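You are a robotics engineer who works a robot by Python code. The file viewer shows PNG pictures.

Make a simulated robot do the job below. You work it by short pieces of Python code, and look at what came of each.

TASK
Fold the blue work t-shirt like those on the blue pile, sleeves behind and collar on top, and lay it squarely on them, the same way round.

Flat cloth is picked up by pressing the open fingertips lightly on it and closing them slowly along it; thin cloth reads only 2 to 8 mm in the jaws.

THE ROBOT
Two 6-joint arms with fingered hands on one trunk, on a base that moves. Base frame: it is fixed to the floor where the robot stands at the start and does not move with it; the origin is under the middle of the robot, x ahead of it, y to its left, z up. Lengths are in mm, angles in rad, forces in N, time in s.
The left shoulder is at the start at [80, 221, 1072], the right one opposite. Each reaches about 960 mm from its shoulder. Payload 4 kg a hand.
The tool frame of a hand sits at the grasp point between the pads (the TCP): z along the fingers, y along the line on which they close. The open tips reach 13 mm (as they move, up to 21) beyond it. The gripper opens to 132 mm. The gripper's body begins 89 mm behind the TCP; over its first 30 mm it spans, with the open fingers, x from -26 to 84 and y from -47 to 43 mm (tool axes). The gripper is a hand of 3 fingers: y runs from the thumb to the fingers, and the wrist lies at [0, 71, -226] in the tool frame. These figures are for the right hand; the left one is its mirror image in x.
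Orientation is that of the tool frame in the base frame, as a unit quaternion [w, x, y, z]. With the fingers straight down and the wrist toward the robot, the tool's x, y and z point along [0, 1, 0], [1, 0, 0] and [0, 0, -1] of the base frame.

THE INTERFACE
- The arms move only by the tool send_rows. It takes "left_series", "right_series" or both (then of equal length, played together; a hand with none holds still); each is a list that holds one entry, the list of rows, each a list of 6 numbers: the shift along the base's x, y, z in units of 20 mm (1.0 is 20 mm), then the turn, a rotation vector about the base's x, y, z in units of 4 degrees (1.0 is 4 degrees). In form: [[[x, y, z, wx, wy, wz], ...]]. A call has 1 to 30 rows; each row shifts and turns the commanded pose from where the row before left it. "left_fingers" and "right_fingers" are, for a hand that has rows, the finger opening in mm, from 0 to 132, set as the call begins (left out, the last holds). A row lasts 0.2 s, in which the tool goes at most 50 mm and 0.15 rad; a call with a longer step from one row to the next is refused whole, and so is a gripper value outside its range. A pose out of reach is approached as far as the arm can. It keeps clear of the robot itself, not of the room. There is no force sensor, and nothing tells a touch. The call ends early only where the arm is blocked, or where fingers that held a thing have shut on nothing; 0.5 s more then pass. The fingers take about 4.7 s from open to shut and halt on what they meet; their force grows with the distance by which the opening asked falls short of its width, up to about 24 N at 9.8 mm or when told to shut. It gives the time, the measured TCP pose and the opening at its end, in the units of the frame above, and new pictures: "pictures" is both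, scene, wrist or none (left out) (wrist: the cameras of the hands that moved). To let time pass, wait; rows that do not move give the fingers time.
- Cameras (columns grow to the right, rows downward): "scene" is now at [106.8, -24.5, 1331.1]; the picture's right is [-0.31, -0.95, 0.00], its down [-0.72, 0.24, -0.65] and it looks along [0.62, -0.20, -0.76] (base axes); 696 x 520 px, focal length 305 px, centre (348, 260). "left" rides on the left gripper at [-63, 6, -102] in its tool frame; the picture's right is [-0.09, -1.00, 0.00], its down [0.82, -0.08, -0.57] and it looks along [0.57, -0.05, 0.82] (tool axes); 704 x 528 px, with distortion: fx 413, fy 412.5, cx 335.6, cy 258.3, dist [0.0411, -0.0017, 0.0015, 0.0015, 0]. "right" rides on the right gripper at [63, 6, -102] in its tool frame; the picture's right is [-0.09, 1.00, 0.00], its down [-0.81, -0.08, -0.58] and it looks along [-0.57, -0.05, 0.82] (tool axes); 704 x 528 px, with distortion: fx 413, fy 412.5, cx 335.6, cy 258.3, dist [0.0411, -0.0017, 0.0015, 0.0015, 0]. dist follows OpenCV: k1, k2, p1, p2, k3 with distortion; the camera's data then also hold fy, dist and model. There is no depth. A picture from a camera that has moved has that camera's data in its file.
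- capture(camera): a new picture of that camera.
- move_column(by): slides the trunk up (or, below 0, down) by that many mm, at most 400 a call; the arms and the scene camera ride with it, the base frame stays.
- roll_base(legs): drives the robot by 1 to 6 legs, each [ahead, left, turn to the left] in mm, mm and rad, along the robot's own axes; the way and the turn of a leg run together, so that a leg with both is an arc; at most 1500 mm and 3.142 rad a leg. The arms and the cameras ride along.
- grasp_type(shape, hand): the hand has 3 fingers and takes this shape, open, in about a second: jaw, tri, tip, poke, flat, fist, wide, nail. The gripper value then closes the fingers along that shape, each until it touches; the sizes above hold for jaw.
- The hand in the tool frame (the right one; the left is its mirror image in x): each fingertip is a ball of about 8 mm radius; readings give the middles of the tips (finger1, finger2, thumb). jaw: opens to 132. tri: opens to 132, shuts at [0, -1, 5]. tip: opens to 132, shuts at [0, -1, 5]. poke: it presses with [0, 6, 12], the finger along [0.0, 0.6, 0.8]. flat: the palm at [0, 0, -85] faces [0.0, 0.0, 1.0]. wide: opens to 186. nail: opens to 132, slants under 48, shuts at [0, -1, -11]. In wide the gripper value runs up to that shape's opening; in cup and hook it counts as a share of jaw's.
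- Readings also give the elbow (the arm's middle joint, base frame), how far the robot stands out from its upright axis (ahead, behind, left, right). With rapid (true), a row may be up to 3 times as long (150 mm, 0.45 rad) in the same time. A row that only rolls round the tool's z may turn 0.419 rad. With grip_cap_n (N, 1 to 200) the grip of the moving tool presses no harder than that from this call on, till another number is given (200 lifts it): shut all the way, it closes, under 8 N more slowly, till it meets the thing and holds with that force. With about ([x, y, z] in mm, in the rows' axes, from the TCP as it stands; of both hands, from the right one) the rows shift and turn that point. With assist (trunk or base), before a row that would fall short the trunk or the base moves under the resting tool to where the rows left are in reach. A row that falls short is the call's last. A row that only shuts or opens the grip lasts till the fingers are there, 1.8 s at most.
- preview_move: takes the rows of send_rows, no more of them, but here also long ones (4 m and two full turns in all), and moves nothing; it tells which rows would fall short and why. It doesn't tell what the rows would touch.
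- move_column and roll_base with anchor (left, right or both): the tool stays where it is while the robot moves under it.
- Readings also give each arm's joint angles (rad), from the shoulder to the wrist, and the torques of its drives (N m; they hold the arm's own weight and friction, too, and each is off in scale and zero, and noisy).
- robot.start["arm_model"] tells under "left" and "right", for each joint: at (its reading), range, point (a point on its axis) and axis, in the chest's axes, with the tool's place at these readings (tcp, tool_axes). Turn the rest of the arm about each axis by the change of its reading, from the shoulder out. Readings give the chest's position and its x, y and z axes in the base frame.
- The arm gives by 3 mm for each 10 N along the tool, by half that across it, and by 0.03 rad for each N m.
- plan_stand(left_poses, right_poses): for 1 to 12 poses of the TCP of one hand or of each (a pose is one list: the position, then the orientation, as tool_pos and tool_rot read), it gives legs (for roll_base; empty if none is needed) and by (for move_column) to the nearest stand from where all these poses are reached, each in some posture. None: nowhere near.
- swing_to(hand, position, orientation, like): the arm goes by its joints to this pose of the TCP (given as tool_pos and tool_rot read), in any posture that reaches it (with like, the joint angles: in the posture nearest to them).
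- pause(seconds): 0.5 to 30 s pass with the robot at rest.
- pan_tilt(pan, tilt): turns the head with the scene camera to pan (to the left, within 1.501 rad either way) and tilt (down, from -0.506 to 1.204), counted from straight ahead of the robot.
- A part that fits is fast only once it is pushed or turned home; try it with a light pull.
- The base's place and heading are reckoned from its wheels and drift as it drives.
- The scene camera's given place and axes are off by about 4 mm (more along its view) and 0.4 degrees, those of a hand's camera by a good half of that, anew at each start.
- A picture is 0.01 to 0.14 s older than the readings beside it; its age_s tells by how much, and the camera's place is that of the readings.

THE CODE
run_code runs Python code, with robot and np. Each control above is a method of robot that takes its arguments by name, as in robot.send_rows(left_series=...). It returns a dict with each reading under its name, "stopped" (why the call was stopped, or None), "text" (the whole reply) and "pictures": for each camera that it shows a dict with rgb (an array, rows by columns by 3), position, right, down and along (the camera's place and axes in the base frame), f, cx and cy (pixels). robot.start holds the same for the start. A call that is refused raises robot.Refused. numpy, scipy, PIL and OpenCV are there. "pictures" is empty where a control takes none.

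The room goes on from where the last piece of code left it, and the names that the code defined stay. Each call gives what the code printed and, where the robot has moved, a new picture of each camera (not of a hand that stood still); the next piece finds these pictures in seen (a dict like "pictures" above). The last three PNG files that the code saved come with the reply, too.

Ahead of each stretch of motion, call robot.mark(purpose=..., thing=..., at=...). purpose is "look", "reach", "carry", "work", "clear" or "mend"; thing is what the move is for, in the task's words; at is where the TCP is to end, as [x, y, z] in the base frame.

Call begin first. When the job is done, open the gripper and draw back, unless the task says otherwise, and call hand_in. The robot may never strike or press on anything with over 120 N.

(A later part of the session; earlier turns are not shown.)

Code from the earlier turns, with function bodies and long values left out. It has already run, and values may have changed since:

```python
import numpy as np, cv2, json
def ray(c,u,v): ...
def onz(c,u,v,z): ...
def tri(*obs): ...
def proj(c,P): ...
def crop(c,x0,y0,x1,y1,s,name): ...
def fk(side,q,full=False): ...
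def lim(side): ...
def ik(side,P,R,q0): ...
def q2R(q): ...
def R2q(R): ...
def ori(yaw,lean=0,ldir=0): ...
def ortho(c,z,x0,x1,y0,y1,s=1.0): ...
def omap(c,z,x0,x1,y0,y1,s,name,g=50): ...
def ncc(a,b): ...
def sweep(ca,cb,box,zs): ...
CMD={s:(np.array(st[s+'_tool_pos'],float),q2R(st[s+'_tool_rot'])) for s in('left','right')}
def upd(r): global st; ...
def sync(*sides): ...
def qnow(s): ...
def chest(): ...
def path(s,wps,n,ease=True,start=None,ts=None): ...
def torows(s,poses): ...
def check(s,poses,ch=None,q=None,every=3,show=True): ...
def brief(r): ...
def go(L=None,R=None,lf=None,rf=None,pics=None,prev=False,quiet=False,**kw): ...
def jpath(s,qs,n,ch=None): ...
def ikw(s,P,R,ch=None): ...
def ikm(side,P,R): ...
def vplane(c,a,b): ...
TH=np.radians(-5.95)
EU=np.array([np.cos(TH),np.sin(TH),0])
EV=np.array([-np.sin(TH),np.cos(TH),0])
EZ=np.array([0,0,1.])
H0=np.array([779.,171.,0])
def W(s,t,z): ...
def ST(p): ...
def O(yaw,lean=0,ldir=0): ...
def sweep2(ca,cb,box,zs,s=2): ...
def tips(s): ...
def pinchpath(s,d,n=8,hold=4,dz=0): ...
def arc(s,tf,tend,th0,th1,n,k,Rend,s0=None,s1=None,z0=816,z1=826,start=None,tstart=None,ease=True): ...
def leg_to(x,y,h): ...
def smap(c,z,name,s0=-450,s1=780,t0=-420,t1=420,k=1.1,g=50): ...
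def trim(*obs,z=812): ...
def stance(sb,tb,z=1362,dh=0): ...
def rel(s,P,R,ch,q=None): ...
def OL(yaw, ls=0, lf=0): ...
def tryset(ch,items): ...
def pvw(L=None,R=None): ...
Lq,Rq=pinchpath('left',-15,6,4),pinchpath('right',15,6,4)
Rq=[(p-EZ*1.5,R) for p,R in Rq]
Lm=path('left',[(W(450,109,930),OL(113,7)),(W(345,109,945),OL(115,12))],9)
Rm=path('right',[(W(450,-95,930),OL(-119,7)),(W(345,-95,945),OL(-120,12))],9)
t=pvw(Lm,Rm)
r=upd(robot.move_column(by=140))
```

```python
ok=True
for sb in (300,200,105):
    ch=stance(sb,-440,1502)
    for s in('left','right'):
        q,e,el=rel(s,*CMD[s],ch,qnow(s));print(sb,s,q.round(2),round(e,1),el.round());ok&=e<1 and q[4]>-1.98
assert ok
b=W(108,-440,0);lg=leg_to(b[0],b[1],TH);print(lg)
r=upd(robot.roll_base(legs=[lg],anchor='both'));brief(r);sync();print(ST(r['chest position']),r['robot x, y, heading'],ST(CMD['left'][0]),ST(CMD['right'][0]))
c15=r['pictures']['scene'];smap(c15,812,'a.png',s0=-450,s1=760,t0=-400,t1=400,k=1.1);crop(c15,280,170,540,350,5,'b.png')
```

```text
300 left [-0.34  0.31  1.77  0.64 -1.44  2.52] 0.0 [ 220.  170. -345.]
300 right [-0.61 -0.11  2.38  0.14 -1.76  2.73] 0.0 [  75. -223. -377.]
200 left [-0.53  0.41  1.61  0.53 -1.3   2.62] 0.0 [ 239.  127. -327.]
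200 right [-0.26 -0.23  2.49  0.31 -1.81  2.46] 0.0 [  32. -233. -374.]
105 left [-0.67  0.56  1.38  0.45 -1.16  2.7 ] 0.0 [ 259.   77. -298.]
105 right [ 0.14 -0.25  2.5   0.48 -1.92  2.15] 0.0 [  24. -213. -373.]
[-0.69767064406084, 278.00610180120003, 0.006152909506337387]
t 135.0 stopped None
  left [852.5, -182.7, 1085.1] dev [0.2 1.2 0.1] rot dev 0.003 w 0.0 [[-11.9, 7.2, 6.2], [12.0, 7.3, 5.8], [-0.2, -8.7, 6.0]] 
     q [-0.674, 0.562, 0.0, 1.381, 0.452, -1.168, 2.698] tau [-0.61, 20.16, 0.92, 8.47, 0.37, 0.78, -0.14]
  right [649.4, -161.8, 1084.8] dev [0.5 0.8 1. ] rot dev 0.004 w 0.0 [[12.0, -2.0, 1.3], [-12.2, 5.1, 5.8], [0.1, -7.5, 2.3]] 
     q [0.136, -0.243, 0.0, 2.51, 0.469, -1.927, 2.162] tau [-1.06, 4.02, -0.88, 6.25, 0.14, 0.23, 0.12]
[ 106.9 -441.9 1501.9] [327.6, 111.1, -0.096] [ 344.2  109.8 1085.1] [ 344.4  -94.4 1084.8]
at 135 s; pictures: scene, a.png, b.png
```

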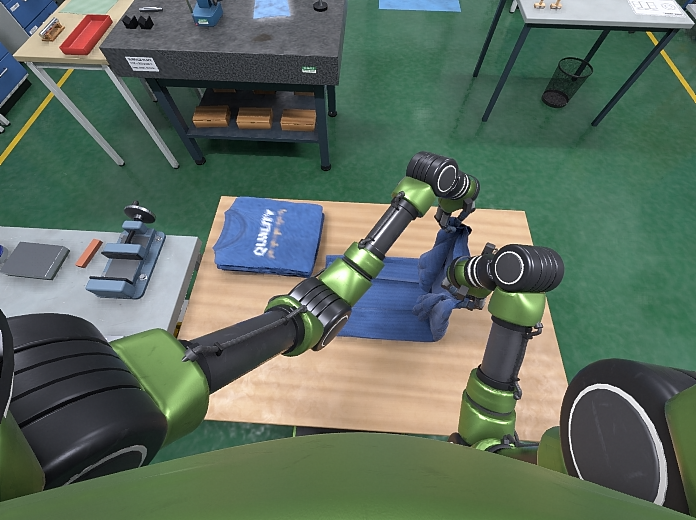

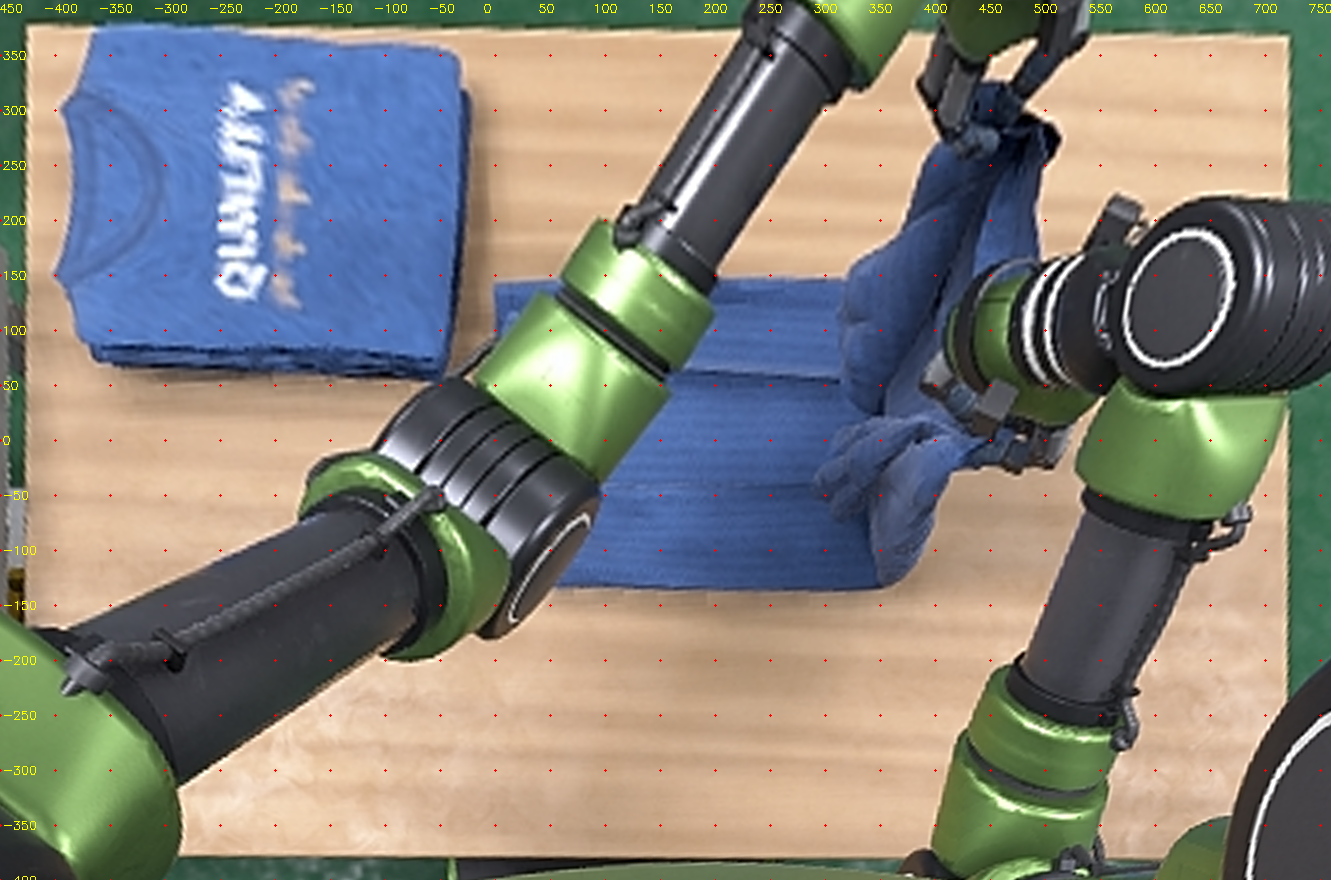

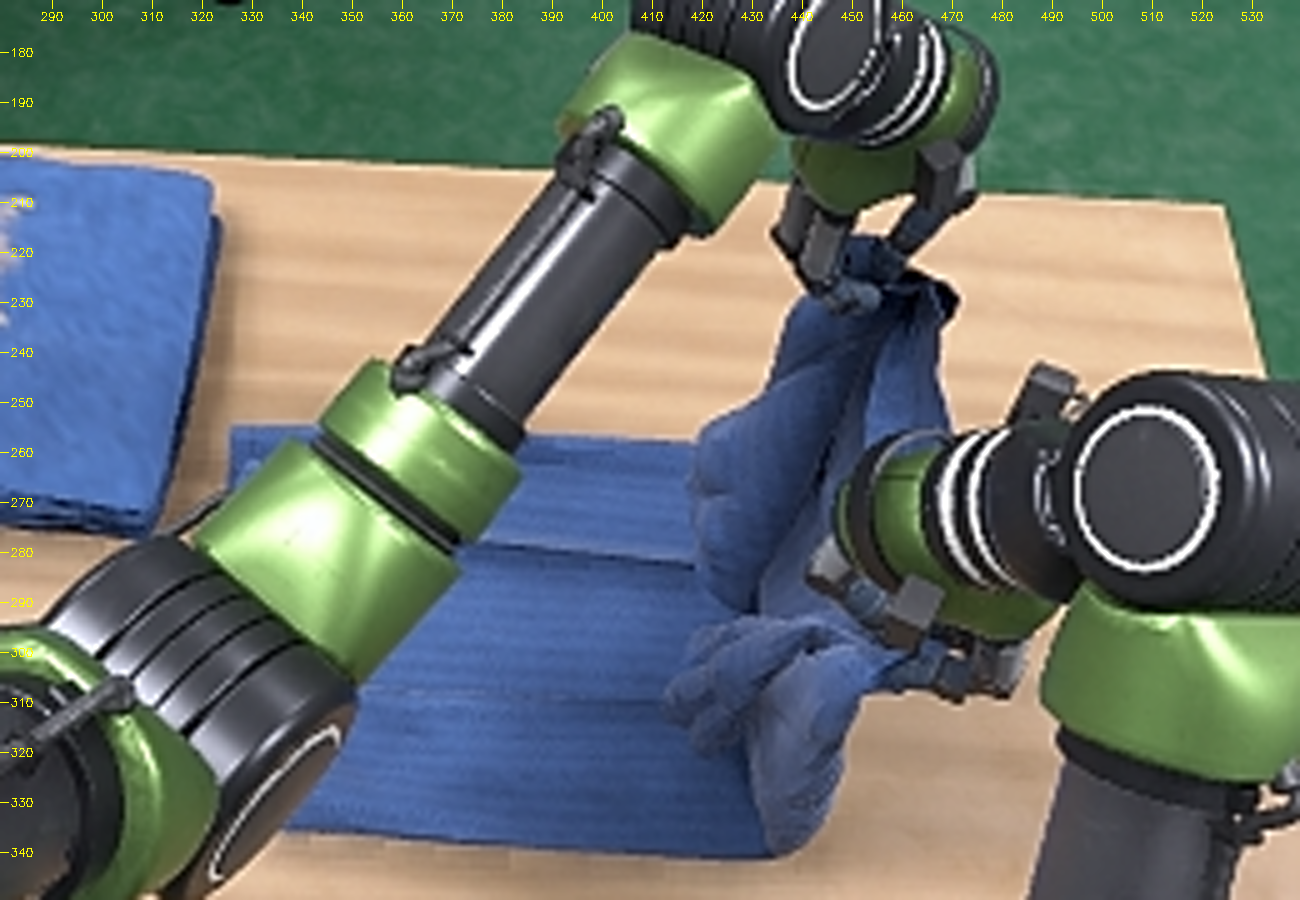

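```python
Lm=path('left',[(W(220,112,985),OL(112,26)),(W(100,113,878),OL(108,38))],14);Rm=path('right',[(W(220,-96,985),OL(-110,22)),(W(100,-97,878),OL(-102,30))],14)
o=check('left',Lm,every=13)+check('right',Rm,every=13)
t=pvw(Lm,Rm);print(t);assert 'fall short' not in t
robot.mark(purpose="work",thing="fold the collar half of the blue t-shirt over to the hem",at=[float(x) for x in Lm[-1][0]])
r=go(Lm,Rm,pics='both');c16=r['pictures']['scene'];smap(c16,825,'a.png',s0=-150,s1=450,t0=-220,t1=220,k=2.1)
```

```text
l 0 [ 854. -173. 1077.] [-0.65  0.53  1.4   0.49 -1.15  2.67] err 0.0 elb [ 591.  170. 1199.] wr [ 835.  -57. 1283.]
l 13 [881.  60. 878.] [-0.06  0.28  0.98  1.42 -1.26  1.52] err 0.0 elb [ 568.  301. 1153.] wr [ 879.  253. 1014.]
r 0 [ 650. -152. 1077.] [ 0.08 -0.25  2.49  0.44 -1.89  2.17] err 0.0 elb [ 328. -106. 1129.] wr [ 615. -159. 1311.]
r 13 [672.  82. 878.] [-0.83 -0.01  1.64  0.01 -1.42  2.58] err 0.0 elb [ 408.  -95. 1126.] wr [ 663.  136. 1108.]
every row is in reach
t 139.0 stopped None
  left [880.5, 61.0, 878.6] dev [-0.5  1.2  0.6] rot dev 0.003 w 0.0 [[-11.4, 6.4, 6.4], [11.6, 6.7, 4.7], [-0.2, -8.7, 6.0]] 
     q [-0.056, 0.274, 0.0, 1.004, 1.417, -1.262, 1.524] tau [-0.13, 14.2, 0.89, 8.02, 0.95, -0.13, -0.08]
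  right [672.4, 83.3, 878.2] dev [0.2 1.7 0.2] rot dev 0.007 w 0.0 [[12.0, -2.0, 1.3], [-12.2, 5.1, 5.8], [0.1, -7.5, 2.3]] 
     q [-0.841, -0.017, 0.0, 1.648, 0.0, -1.415, 2.587] tau [-1.31, 8.32, -0.8, 7.63, -0.04, 0.17, 0.14]
at 139 s; pictures: scene, right, left, a.png
```

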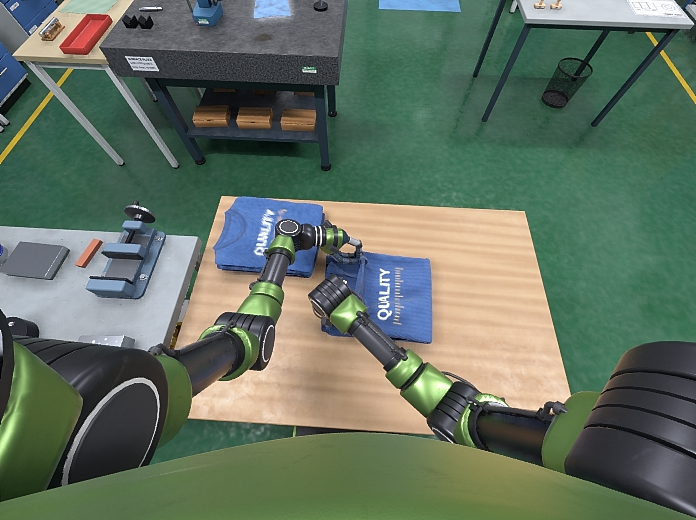

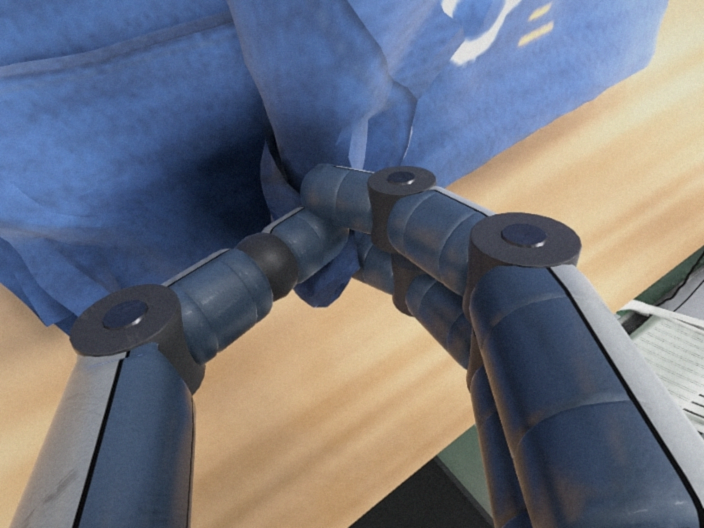

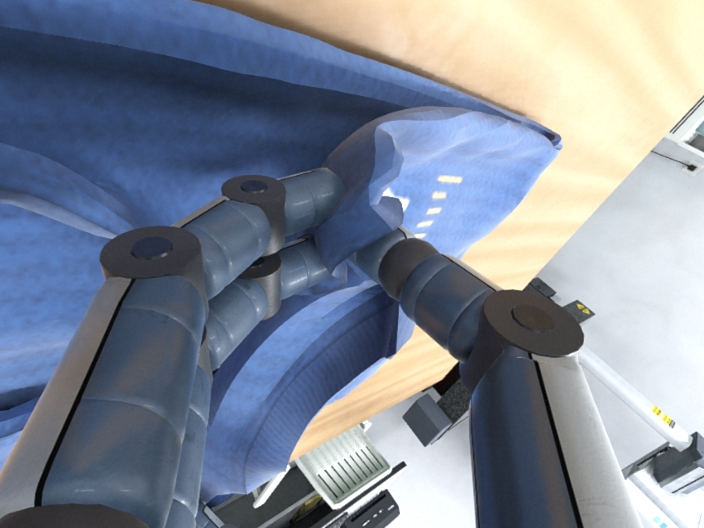

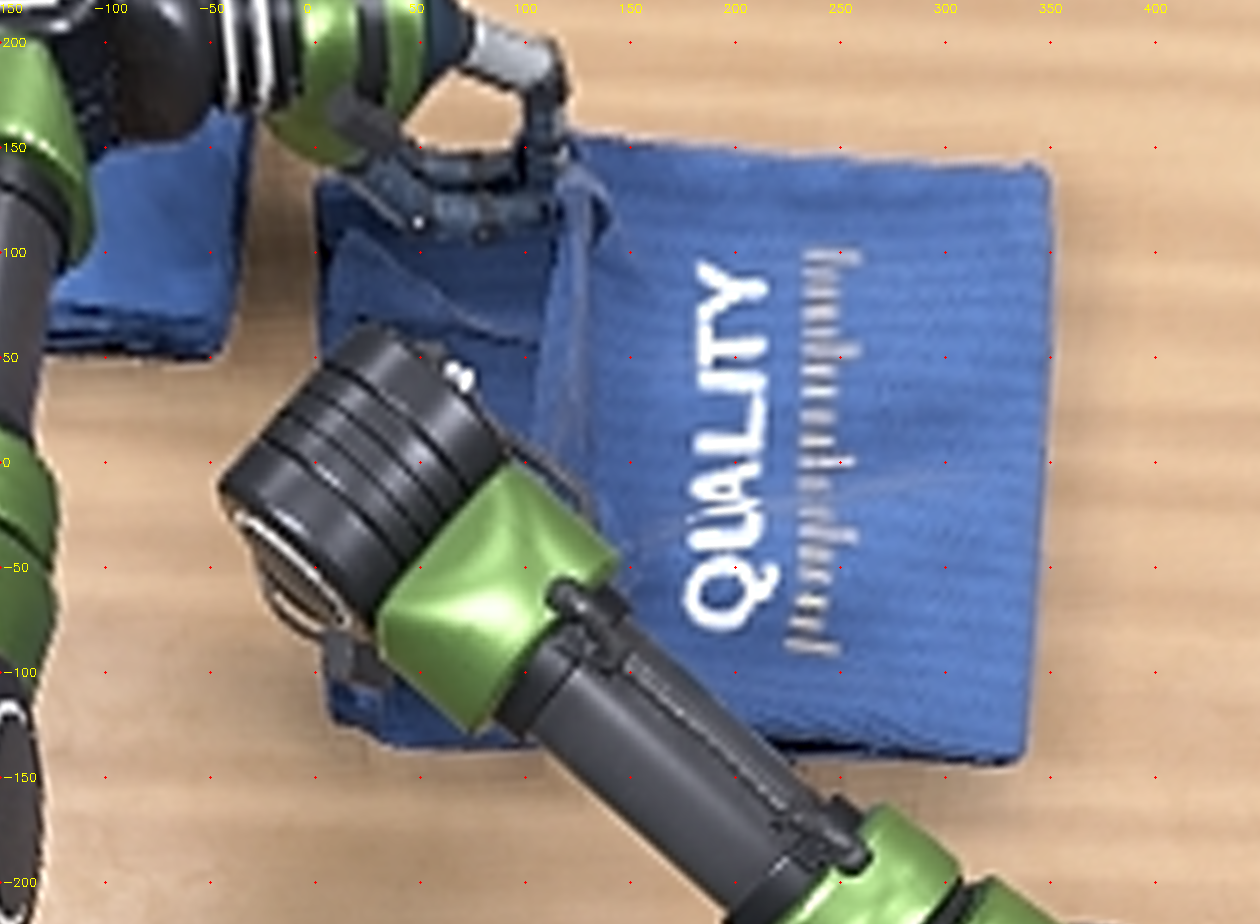

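```python
Lm=path('left',[(W(70,113,866),OL(108,36)),(W(44,113,850),OL(108,28))],7);Rm=path('right',[(W(76,-99,865),OL(-100,35)),(W(54,-101,846),OL(-98,38))],7)
o=check('left',Lm,every=13)+check('right',Rm,every=13)
t=pvw(Lm,Rm);print(t);assert 'fall short' not in t
robot.mark(purpose="work",thing="fold the collar half of the blue t-shirt over to the hem",at=[float(x) for x in Lm[-1][0]])
r=go(Lm,Rm,pics='both');c16=r['pictures']['scene'];smap(c16,825,'a.png',s0=-150,s1=450,t0=-220,t1=220,k=2.1);
```

```text
l 0 [882.  66. 876.] [-0.05  0.28  0.98  1.41 -1.27  1.51] err 0.0 elb [ 568.  304. 1153.] wr [ 880.  258. 1014.]
l 6 [887. 116. 850.] [ 0.01  0.28  1.    1.23 -1.27  1.53] err 0.0 elb [ 567.  312. 1152.] wr [ 882.  282. 1018.]
r 0 [672.  86. 876.] [-0.85 -0.    1.62 -0.   -1.42  2.59] err 0.0 elb [ 412.  -89. 1127.] wr [ 664.  144. 1105.]
r 6 [673. 128. 846.] [-0.95  0.16  1.31 -0.06 -1.4   2.64] err 0.0 elb [ 450.  -41. 1138.] wr [ 672.  212. 1067.]
every row is in reach
t 141.0 stopped None
  left [886.3, 117.0, 850.5] dev [-0.5  1.5  0.5] rot dev 0.008 w 0.0 [[-11.4, 6.4, 6.4], [11.6, 6.7, 4.7], [-0.5, -9.0, 3.5]] 
     q [0.01, 0.272, 0.0, 1.014, 1.232, -1.283, 1.538] tau [0.13, 14.13, 0.92, 8.1, 0.83, 0.03, -0.14]
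  right [673.4, 129.5, 846.7] dev [0.5 1.7 0.7] rot dev 0.003 w 0.0 [[12.0, -2.0, 1.3], [-12.2, 5.1, 5.8], [0.1, -7.5, 2.3]] 
     q [-0.953, 0.166, 0.0, 1.309, -0.061, -1.4, 2.648] tau [-0.74, 11.24, -0.81, 6.8, 0.07, 0.0, 0.2]
at 141 s; pictures: scene, right, left, a.png
```

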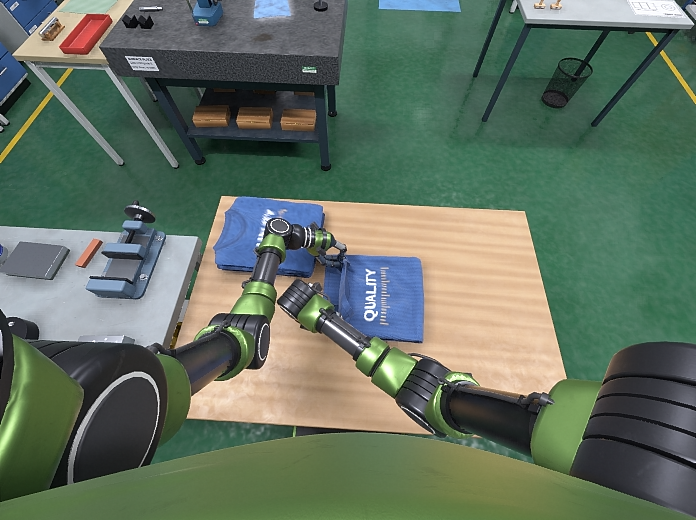

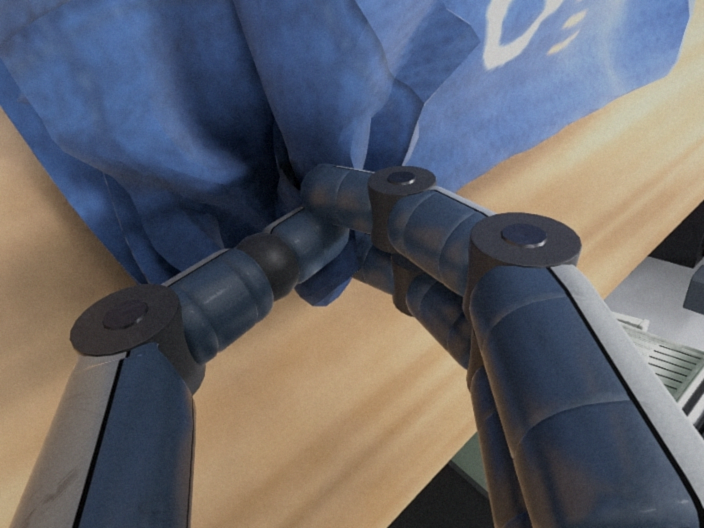

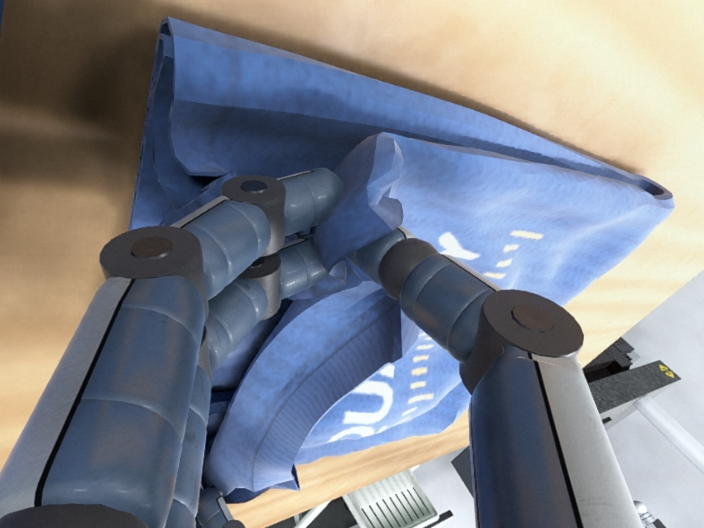

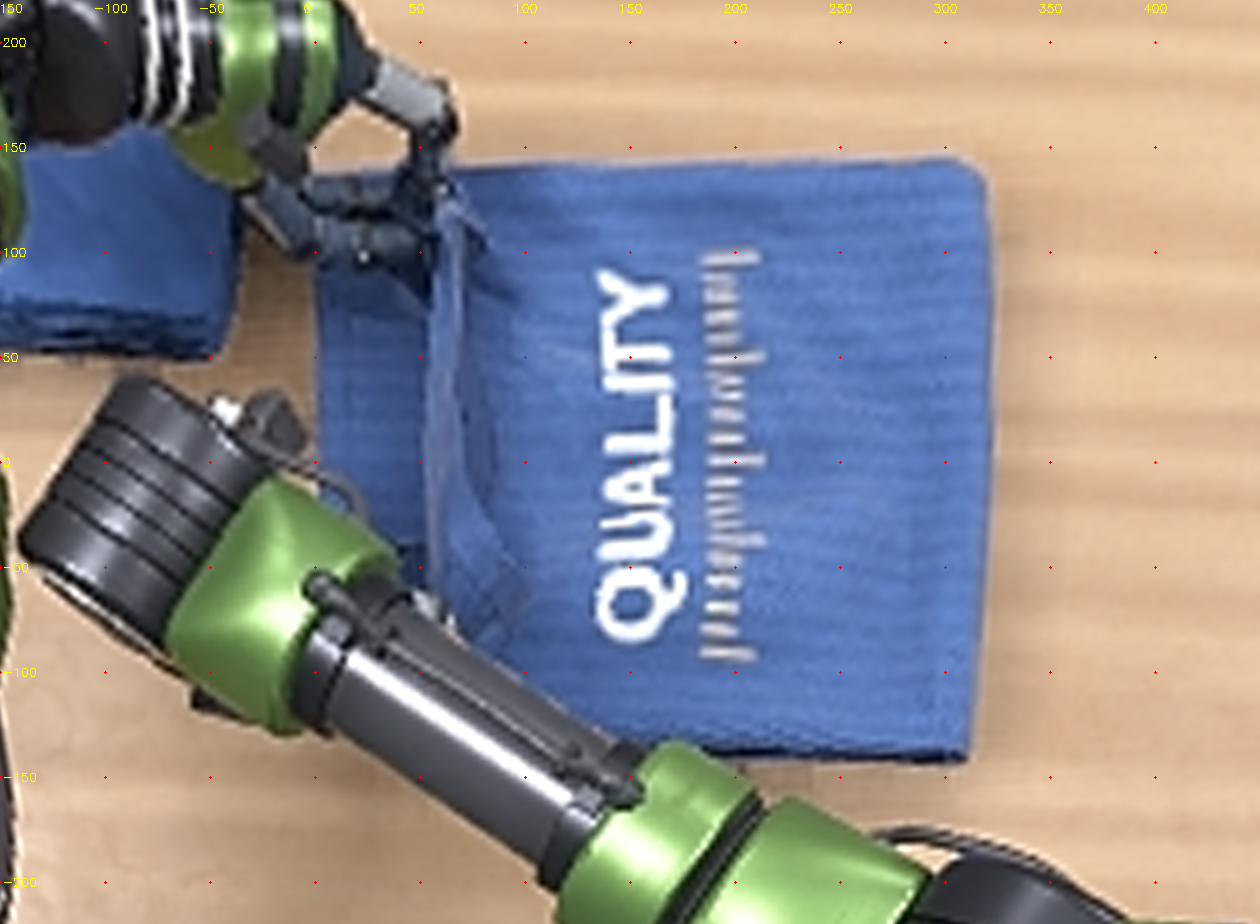

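```python
Lm=path('left',[(W(30,113,848),OL(108,18))],4);Rm=path('right',[(W(42,-101,846),OL(-98,40))],4)
Lo=[Lm[-1]]*2+path('left',[(W(16,110,850),OL(108,10))],3,start=Lm[-1]);Ro=[Rm[-1]]*2+path('right',[(W(27,-98,848),OL(-98,30))],3,start=Rm[-1])
Lo+=path('left',[(W(2,104,862),OL(108,4)),(W(-14,104,890),OL(110,2)),(W(-30,108,935),OL(115,0))],9,start=Lo[-1]);Ro+=path('right',[(W(2,-92,850),OL(-98,20)),(W(-18,-92,870),OL(-98,10)),(W(0,-98,930),OL(-100,0))],9,start=Ro[-1])
t=pvw(Lm+Lo,Rm+Ro);print(t);assert 'fall short' not in t
go(Lm,Rm,quiet=True)
robot.mark(purpose="clear",thing="shoulder corners of the blue t-shirt",at=[float(x) for x in Lo[-1][0]])
r=go(Lo,Ro,lf=26,rf=26,pics='both');c17=r['pictures']['scene'];l17=r['pictures']['left'];r17=r['pictures']['right'];smap(c17,825,'a.png',s0=-150,s1=450,t0=-220,t1=220,k=2.1);
```

```text
right hand would fall short: row 2 (row 2: the arm would meet the other arm; short by 4.0 mm and 0.017 rad; another posture of the arm reaches the last pose; with assist the robot looks for a place from which the rows are in reach)
Traceback (most recent call last):
  File "code58", line 5, in <module>
    t=pvw(Lm+Lo,Rm+Ro);print(t);assert 'fall short' not in t
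                                       ^^^^^^^^^^^^^^^^^^^^^
AssertionError
at 144 s; pictures: scene
```

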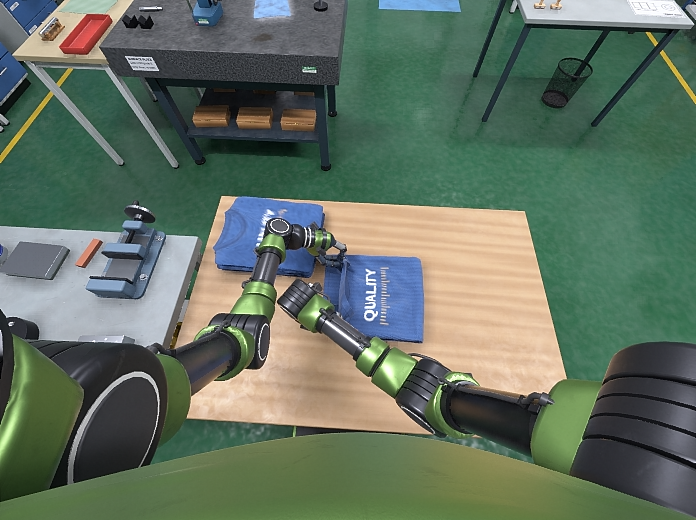

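```python
Lm=path('left',[(W(30,113,848),OL(108,18))],4);Rm=path('right',[(W(42,-101,846),OL(-98,30))],4)
Lo=[Lm[-1]]*2+path('left',[(W(16,110,850),OL(108,11))],3,start=Lm[-1]);Ro=[Rm[-1]]*2+path('right',[(W(27,-98,847),OL(-98,22))],3,start=Rm[-1])
Lo+=path('left',[(W(2,104,862),OL(108,5)),(W(-14,104,890),OL(110,2)),(W(-30,108,935),OL(115,0))],9,start=Lo[-1]);Ro+=path('right',[(W(2,-92,849),OL(-98,12)),(W(-16,-92,870),OL(-98,4)),(W(0,-98,930),OL(-100,0))],9,start=Ro[-1])
t=pvw(Lm+Lo,Rm+Ro);print(t);assert 'fall short' not in t
go(Lm,Rm,quiet=True)
robot.mark(purpose="clear",thing="shoulder corners of the blue t-shirt",at=[float(x) for x in Lo[-1][0]])
r=go(Lo,Ro,lf=26,rf=26,pics='both');c17=r['pictures']['scene'];l17=r['pictures']['left'];r17=r['pictures']['right'];smap(c17,825,'a.png',s0=-150,s1=450,t0=-220,t1=220,k=2.1);
```

```text
every row is in reach
t 151.8 stopped None
  left [889.5, 191.5, 935.6] dev [-0.   1.9  0.6] rot dev 0.003 w 24.9 [[-12.5, 20.5, 5.2], [11.9, 20.9, 4.4], [0.1, -21.4, 4.2]] 
     q [-0.051, 0.166, 0.0, 1.587, 0.616, -1.414, 2.056] tau [-0.63, 13.11, 0.89, 8.21, 0.48, 0.35, -0.13]
  right [681.3, 182.8, 930.2] dev [-0.2  1.6  0.2] rot dev 0.003 w 26.3 [[11.7, 21.1, 4.7], [-11.8, 21.6, 5.0], [0.1, -21.8, 4.4]] 
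     q [-0.794, -0.058, 0.0, 1.829, 0.396, -1.192, 2.508] tau [-2.08, 8.25, -1.49, 7.45, 0.04, 0.37, 0.18]
at 152 s; pictures: scene, right, left, a.png
```

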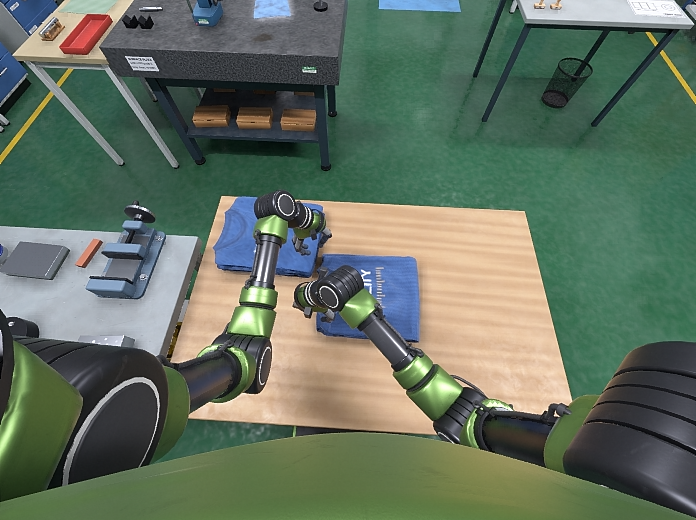

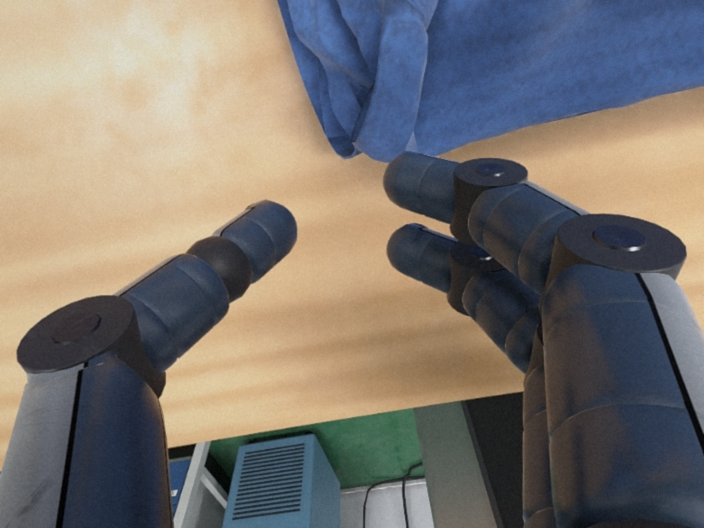

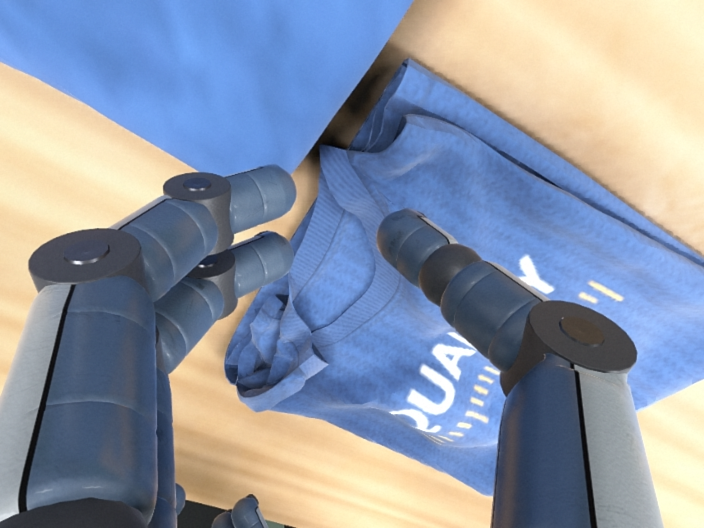

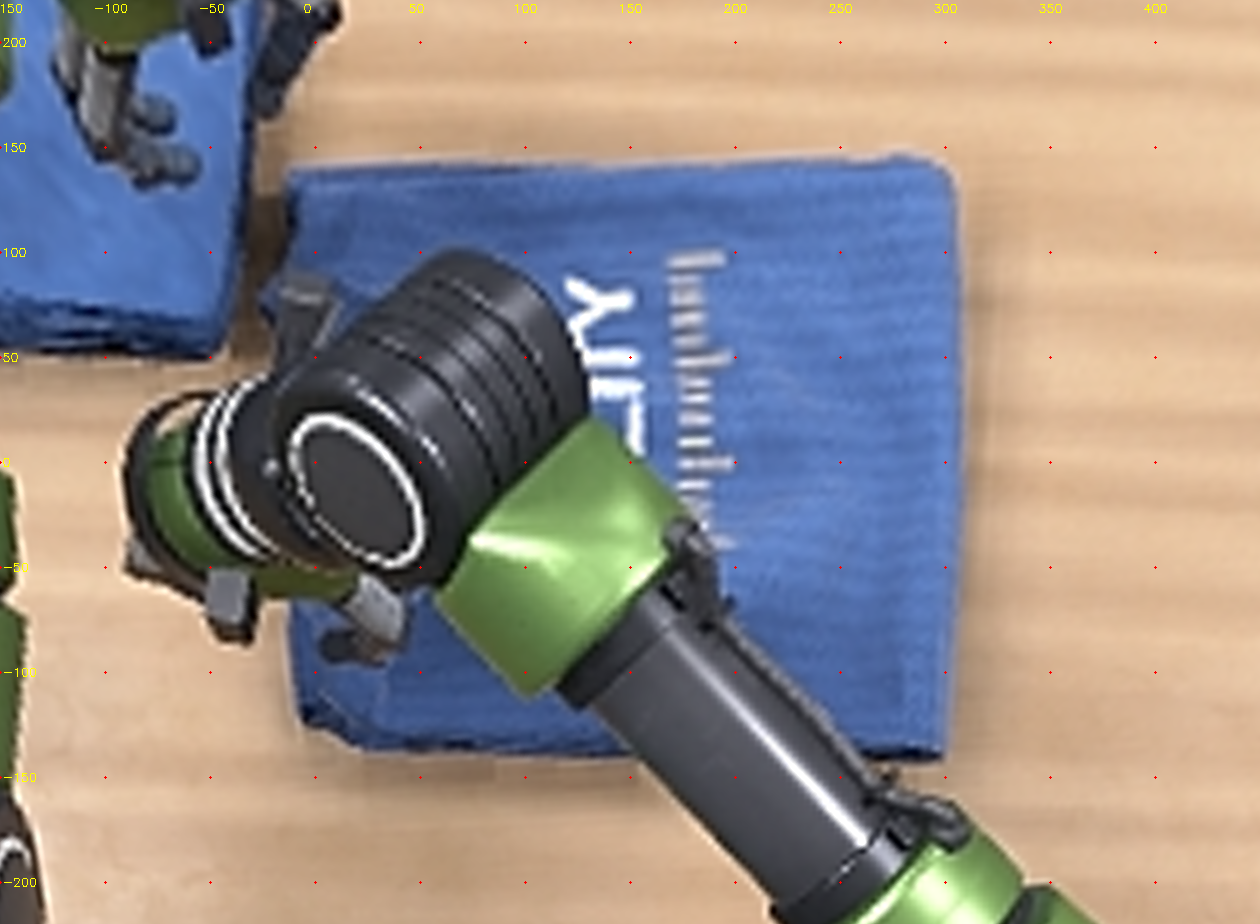

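```python
Lm=path('left',[(W(-110,40,955),OL(120)),(W(-90,-80,958),OL(125)),(W(10,-105,955),OL(125))],15)
Rm=path('right',[(W(100,-50,950),OL(-108)),(W(105,70,955),OL(-113)),(W(18,108,955),OL(-115))],15)
o=check('left',Lm,every=7)+check('right',Rm,every=7)
t=pvw(Lm,Rm);print(t);assert 'fall short' not in t
robot.mark(purpose="reach",thing="collar-end corners of the folded blue t-shirt",at=[float(x) for x in W(18,108,875)])
r=go(Lm,Rm,lf=50,rf=50,pics='both');c18=r['pictures']['scene'];l18=r['pictures']['left'];r18=r['pictures']['right']
smap(c18,825,'a.png',s0=-150,s1=450,t0=-220,t1=220,k=2.1);smap(l18,822,'b.png',s0=-80,s1=160,t0=-190,t1=0,k=4.5,g=20);smap(r18,822,'c.png',s0=-80,s1=160,t0=-20,t1=170,k=4.5,g=20);
```

```text
l 0 [885. 204. 938.] [-0.03  0.15  1.61  0.62 -1.43  2.05] err 0.0 elb [ 521.  313. 1137.] wr [ 861.  271. 1164.]
l 7 [751. 273. 957.] [ 0.14 -0.23  2.07  0.62 -1.52  2.07] err 0.0 elb [ 380.  323. 1128.] wr [ 719.  336. 1183.]
l 14 [674. 172. 955.] [-0.31 -0.4   2.2   0.43 -1.24  2.46] err 0.0 elb [ 325.  369. 1142.] wr [ 639.  234. 1181.]
r 0 [682. 166. 933.] [-0.75 -0.08  1.86  0.41 -1.21  2.49] err 0.0 elb [ 390. -110. 1125.] wr [ 662.   98. 1158.]
r 7 [783.  63. 954.] [-0.4   0.02  1.82  0.49 -1.33  2.35] err 0.0 elb [ 426. -102. 1128.] wr [ 751.    0. 1179.]
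r 14 [885. 142. 955.] [-0.5   0.34  1.4   0.42 -1.18  2.46] err 0.0 elb [ 532.  -52. 1161.] wr [ 848.   81. 1181.]
every row is in reach
t 155.4 stopped None
  left [673.0, 173.6, 955.7] dev [-0.5  1.7  0.7] rot dev 0.004 w 49.3 [[-12.5, 33.5, 4.7], [12.5, 32.7, 4.6], [0.1, -34.1, 4.8]] 
     q [-0.302, -0.41, 0.0, 2.204, 0.433, -1.236, 2.452] tau [-0.25, 1.82, 0.93, 8.43, 0.46, 0.51, -0.16]
  right [884.5, 144.2, 955.0] dev [-0.1  2.3  0. ] rot dev 0.005 w 49.8 [[12.2, 33.0, 5.0], [-12.2, 32.9, 4.1], [0.2, -33.7, 4.1]] 
     q [-0.503, 0.339, 0.0, 1.403, 0.421, -1.178, 2.47] tau [-0.8, 15.2, -0.84, 7.63, 0.2, 0.48, 0.17]
at 155 s; pictures: scene, right, left, a.png, b.png, c.png
```

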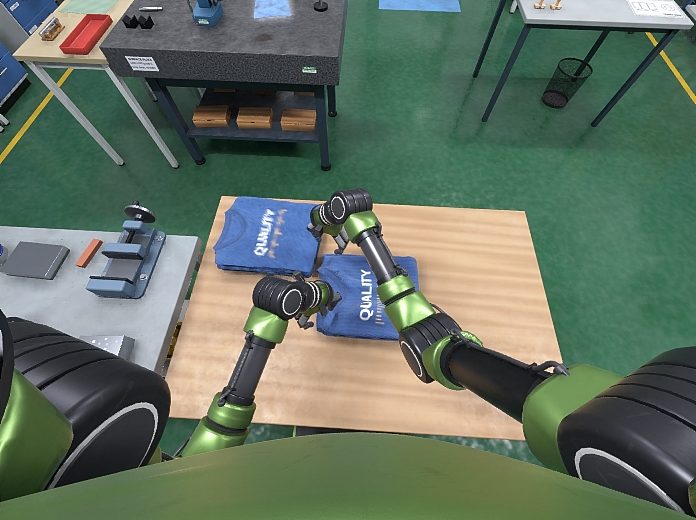

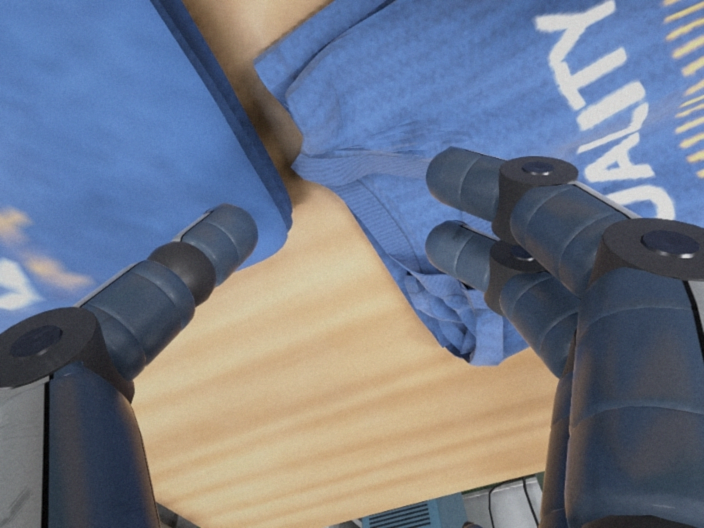

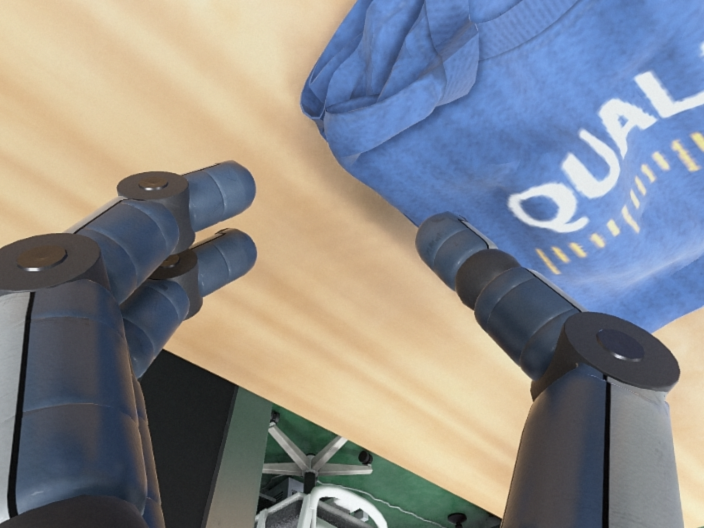

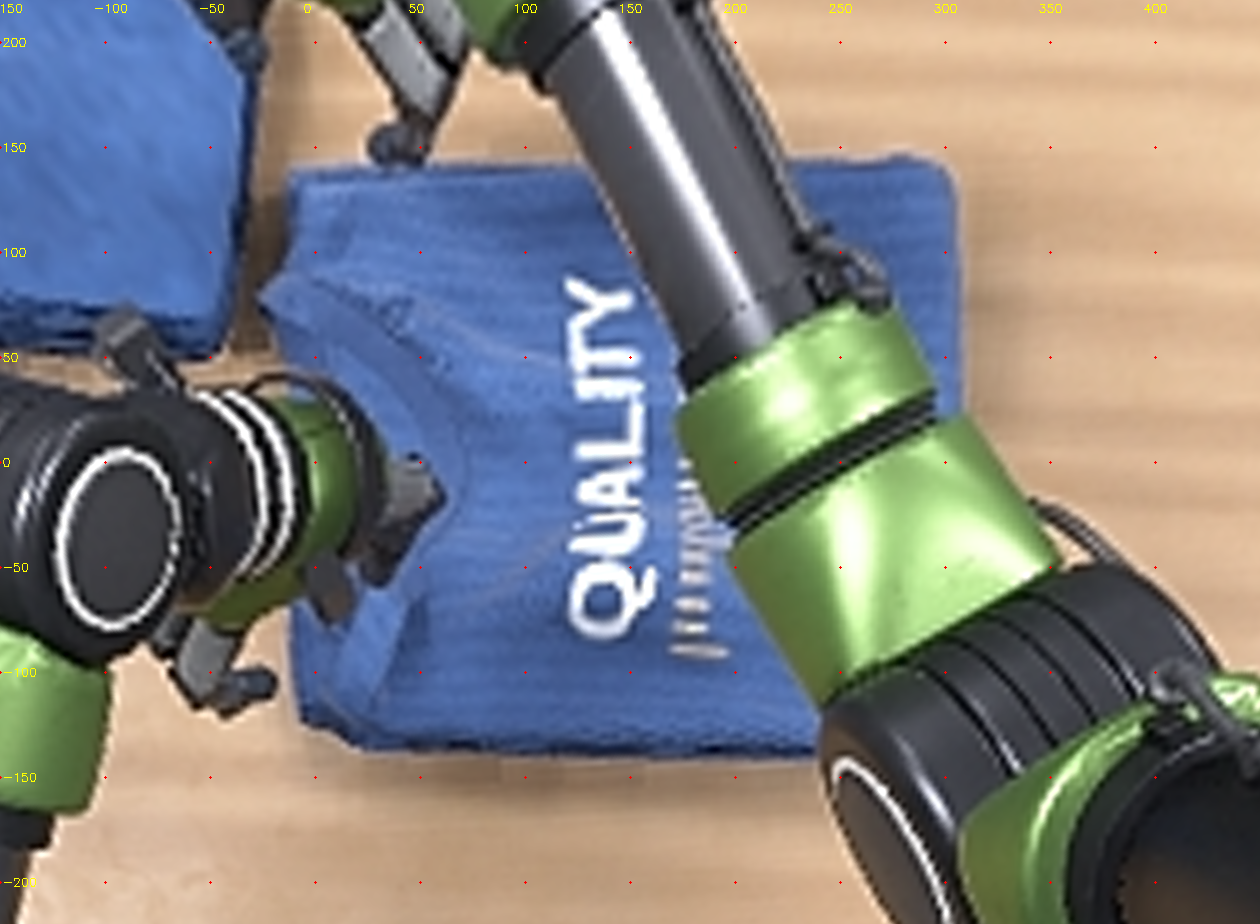

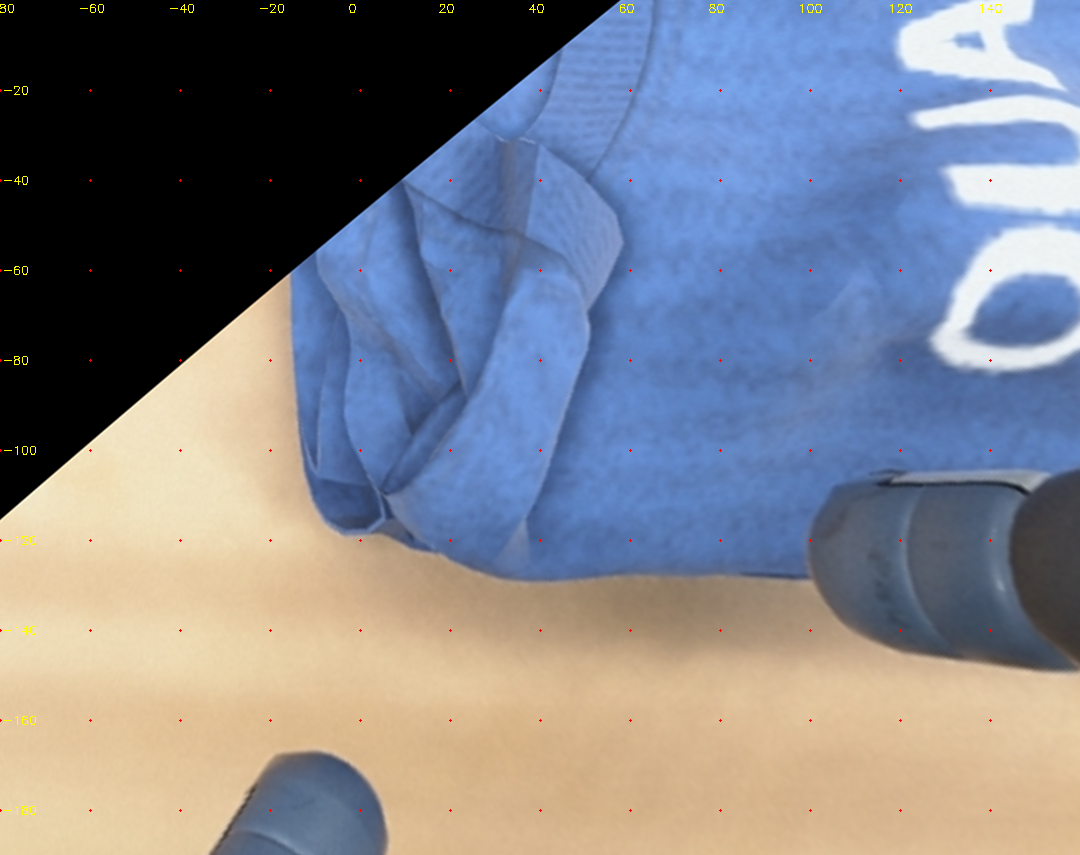

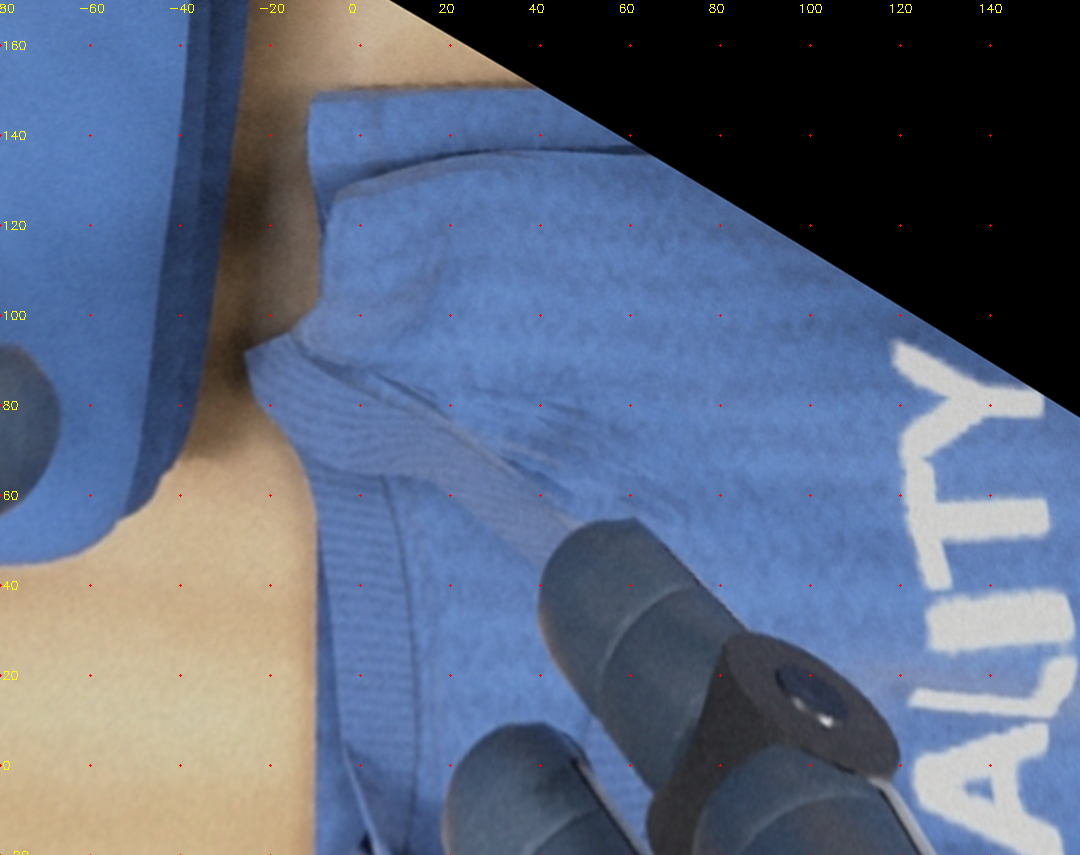

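```python
def px(c,s,t,z=822): return (c,*proj(c,W(s,t,z))[0])
def T3(*o):
    p,e=tri(*o);return ST(p),e
print('neck near',T3(px(l18,58,-53),(l17,327,365)))
print('corner',T3(px(l18,5,-109),(r17,357,152)))
print('neck far',T3(px(r18,-25,92),(l17,320,146)))
print('hem far',T3(px(r18,-11,149),(l17,408,58)))
print('shoulder far',T3(px(r18,-6,127),(l17,406,114)))
def smapraw(c,z,s0,s1,t0,t1,k=1.5):
    ss=np.arange(s0,s1,1/k);ts=np.arange(t1,t0,-1/k);T,S_=np.meshgrid(ts,ss,indexing='ij')
    uv=proj(c,H0[None]-S_.reshape(-1,1)*EV+T.reshape(-1,1)*EU+EZ*z).astype(np.float32)
    return cv2.remap(c['rgb'],uv[:,0].reshape(T.shape),uv[:,1].reshape(T.shape),cv2.INTER_LINEAR)
def hz(ca,cb,box,zs=np.arange(805,900,1)):
    sc=[ncc(smapraw(ca,z,*box),smapraw(cb,z,*box)) for z in zs];i=int(np.argmax(sc));return int(zs[i]),round(float(sc[i]),2)
print('Q',hz(l18,c18,(115,165,-85,-40)),'A',hz(l18,r18,(115,160,-20,10)),'TY',hz(r18,c18,(115,160,45,90)),'ruler',hz(l18,c18,(165,200,-95,-40)),'Q17',hz(l18,r17,(60,110,-125,-70)))
crop(l17,200,230,400,430,5,'a.png');crop(l18,280,0,520,200,5,'b.png')
```

```text
neck near (array([ 54.9, -53.3, 827.6]), [0.9, 0.9])
corner (array([   3.6, -107.1,  840.6]), [2.6, 2.6])
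neck far (array([-29.6,  87.2, 807.5]), [0.4, 0.4])
hem far (array([-13.8, 148.5, 811.1]), [0.2, 0.2])
shoulder far (array([ -4.1, 128.8, 830.1]), [0.5, 0.5])
Q (836, 0.48) A (815, 0.55) TY (818, 0.72) ruler (834, 0.24) Q17 (834, 0.16)
at 155 s; pictures: a.png, b.png
```

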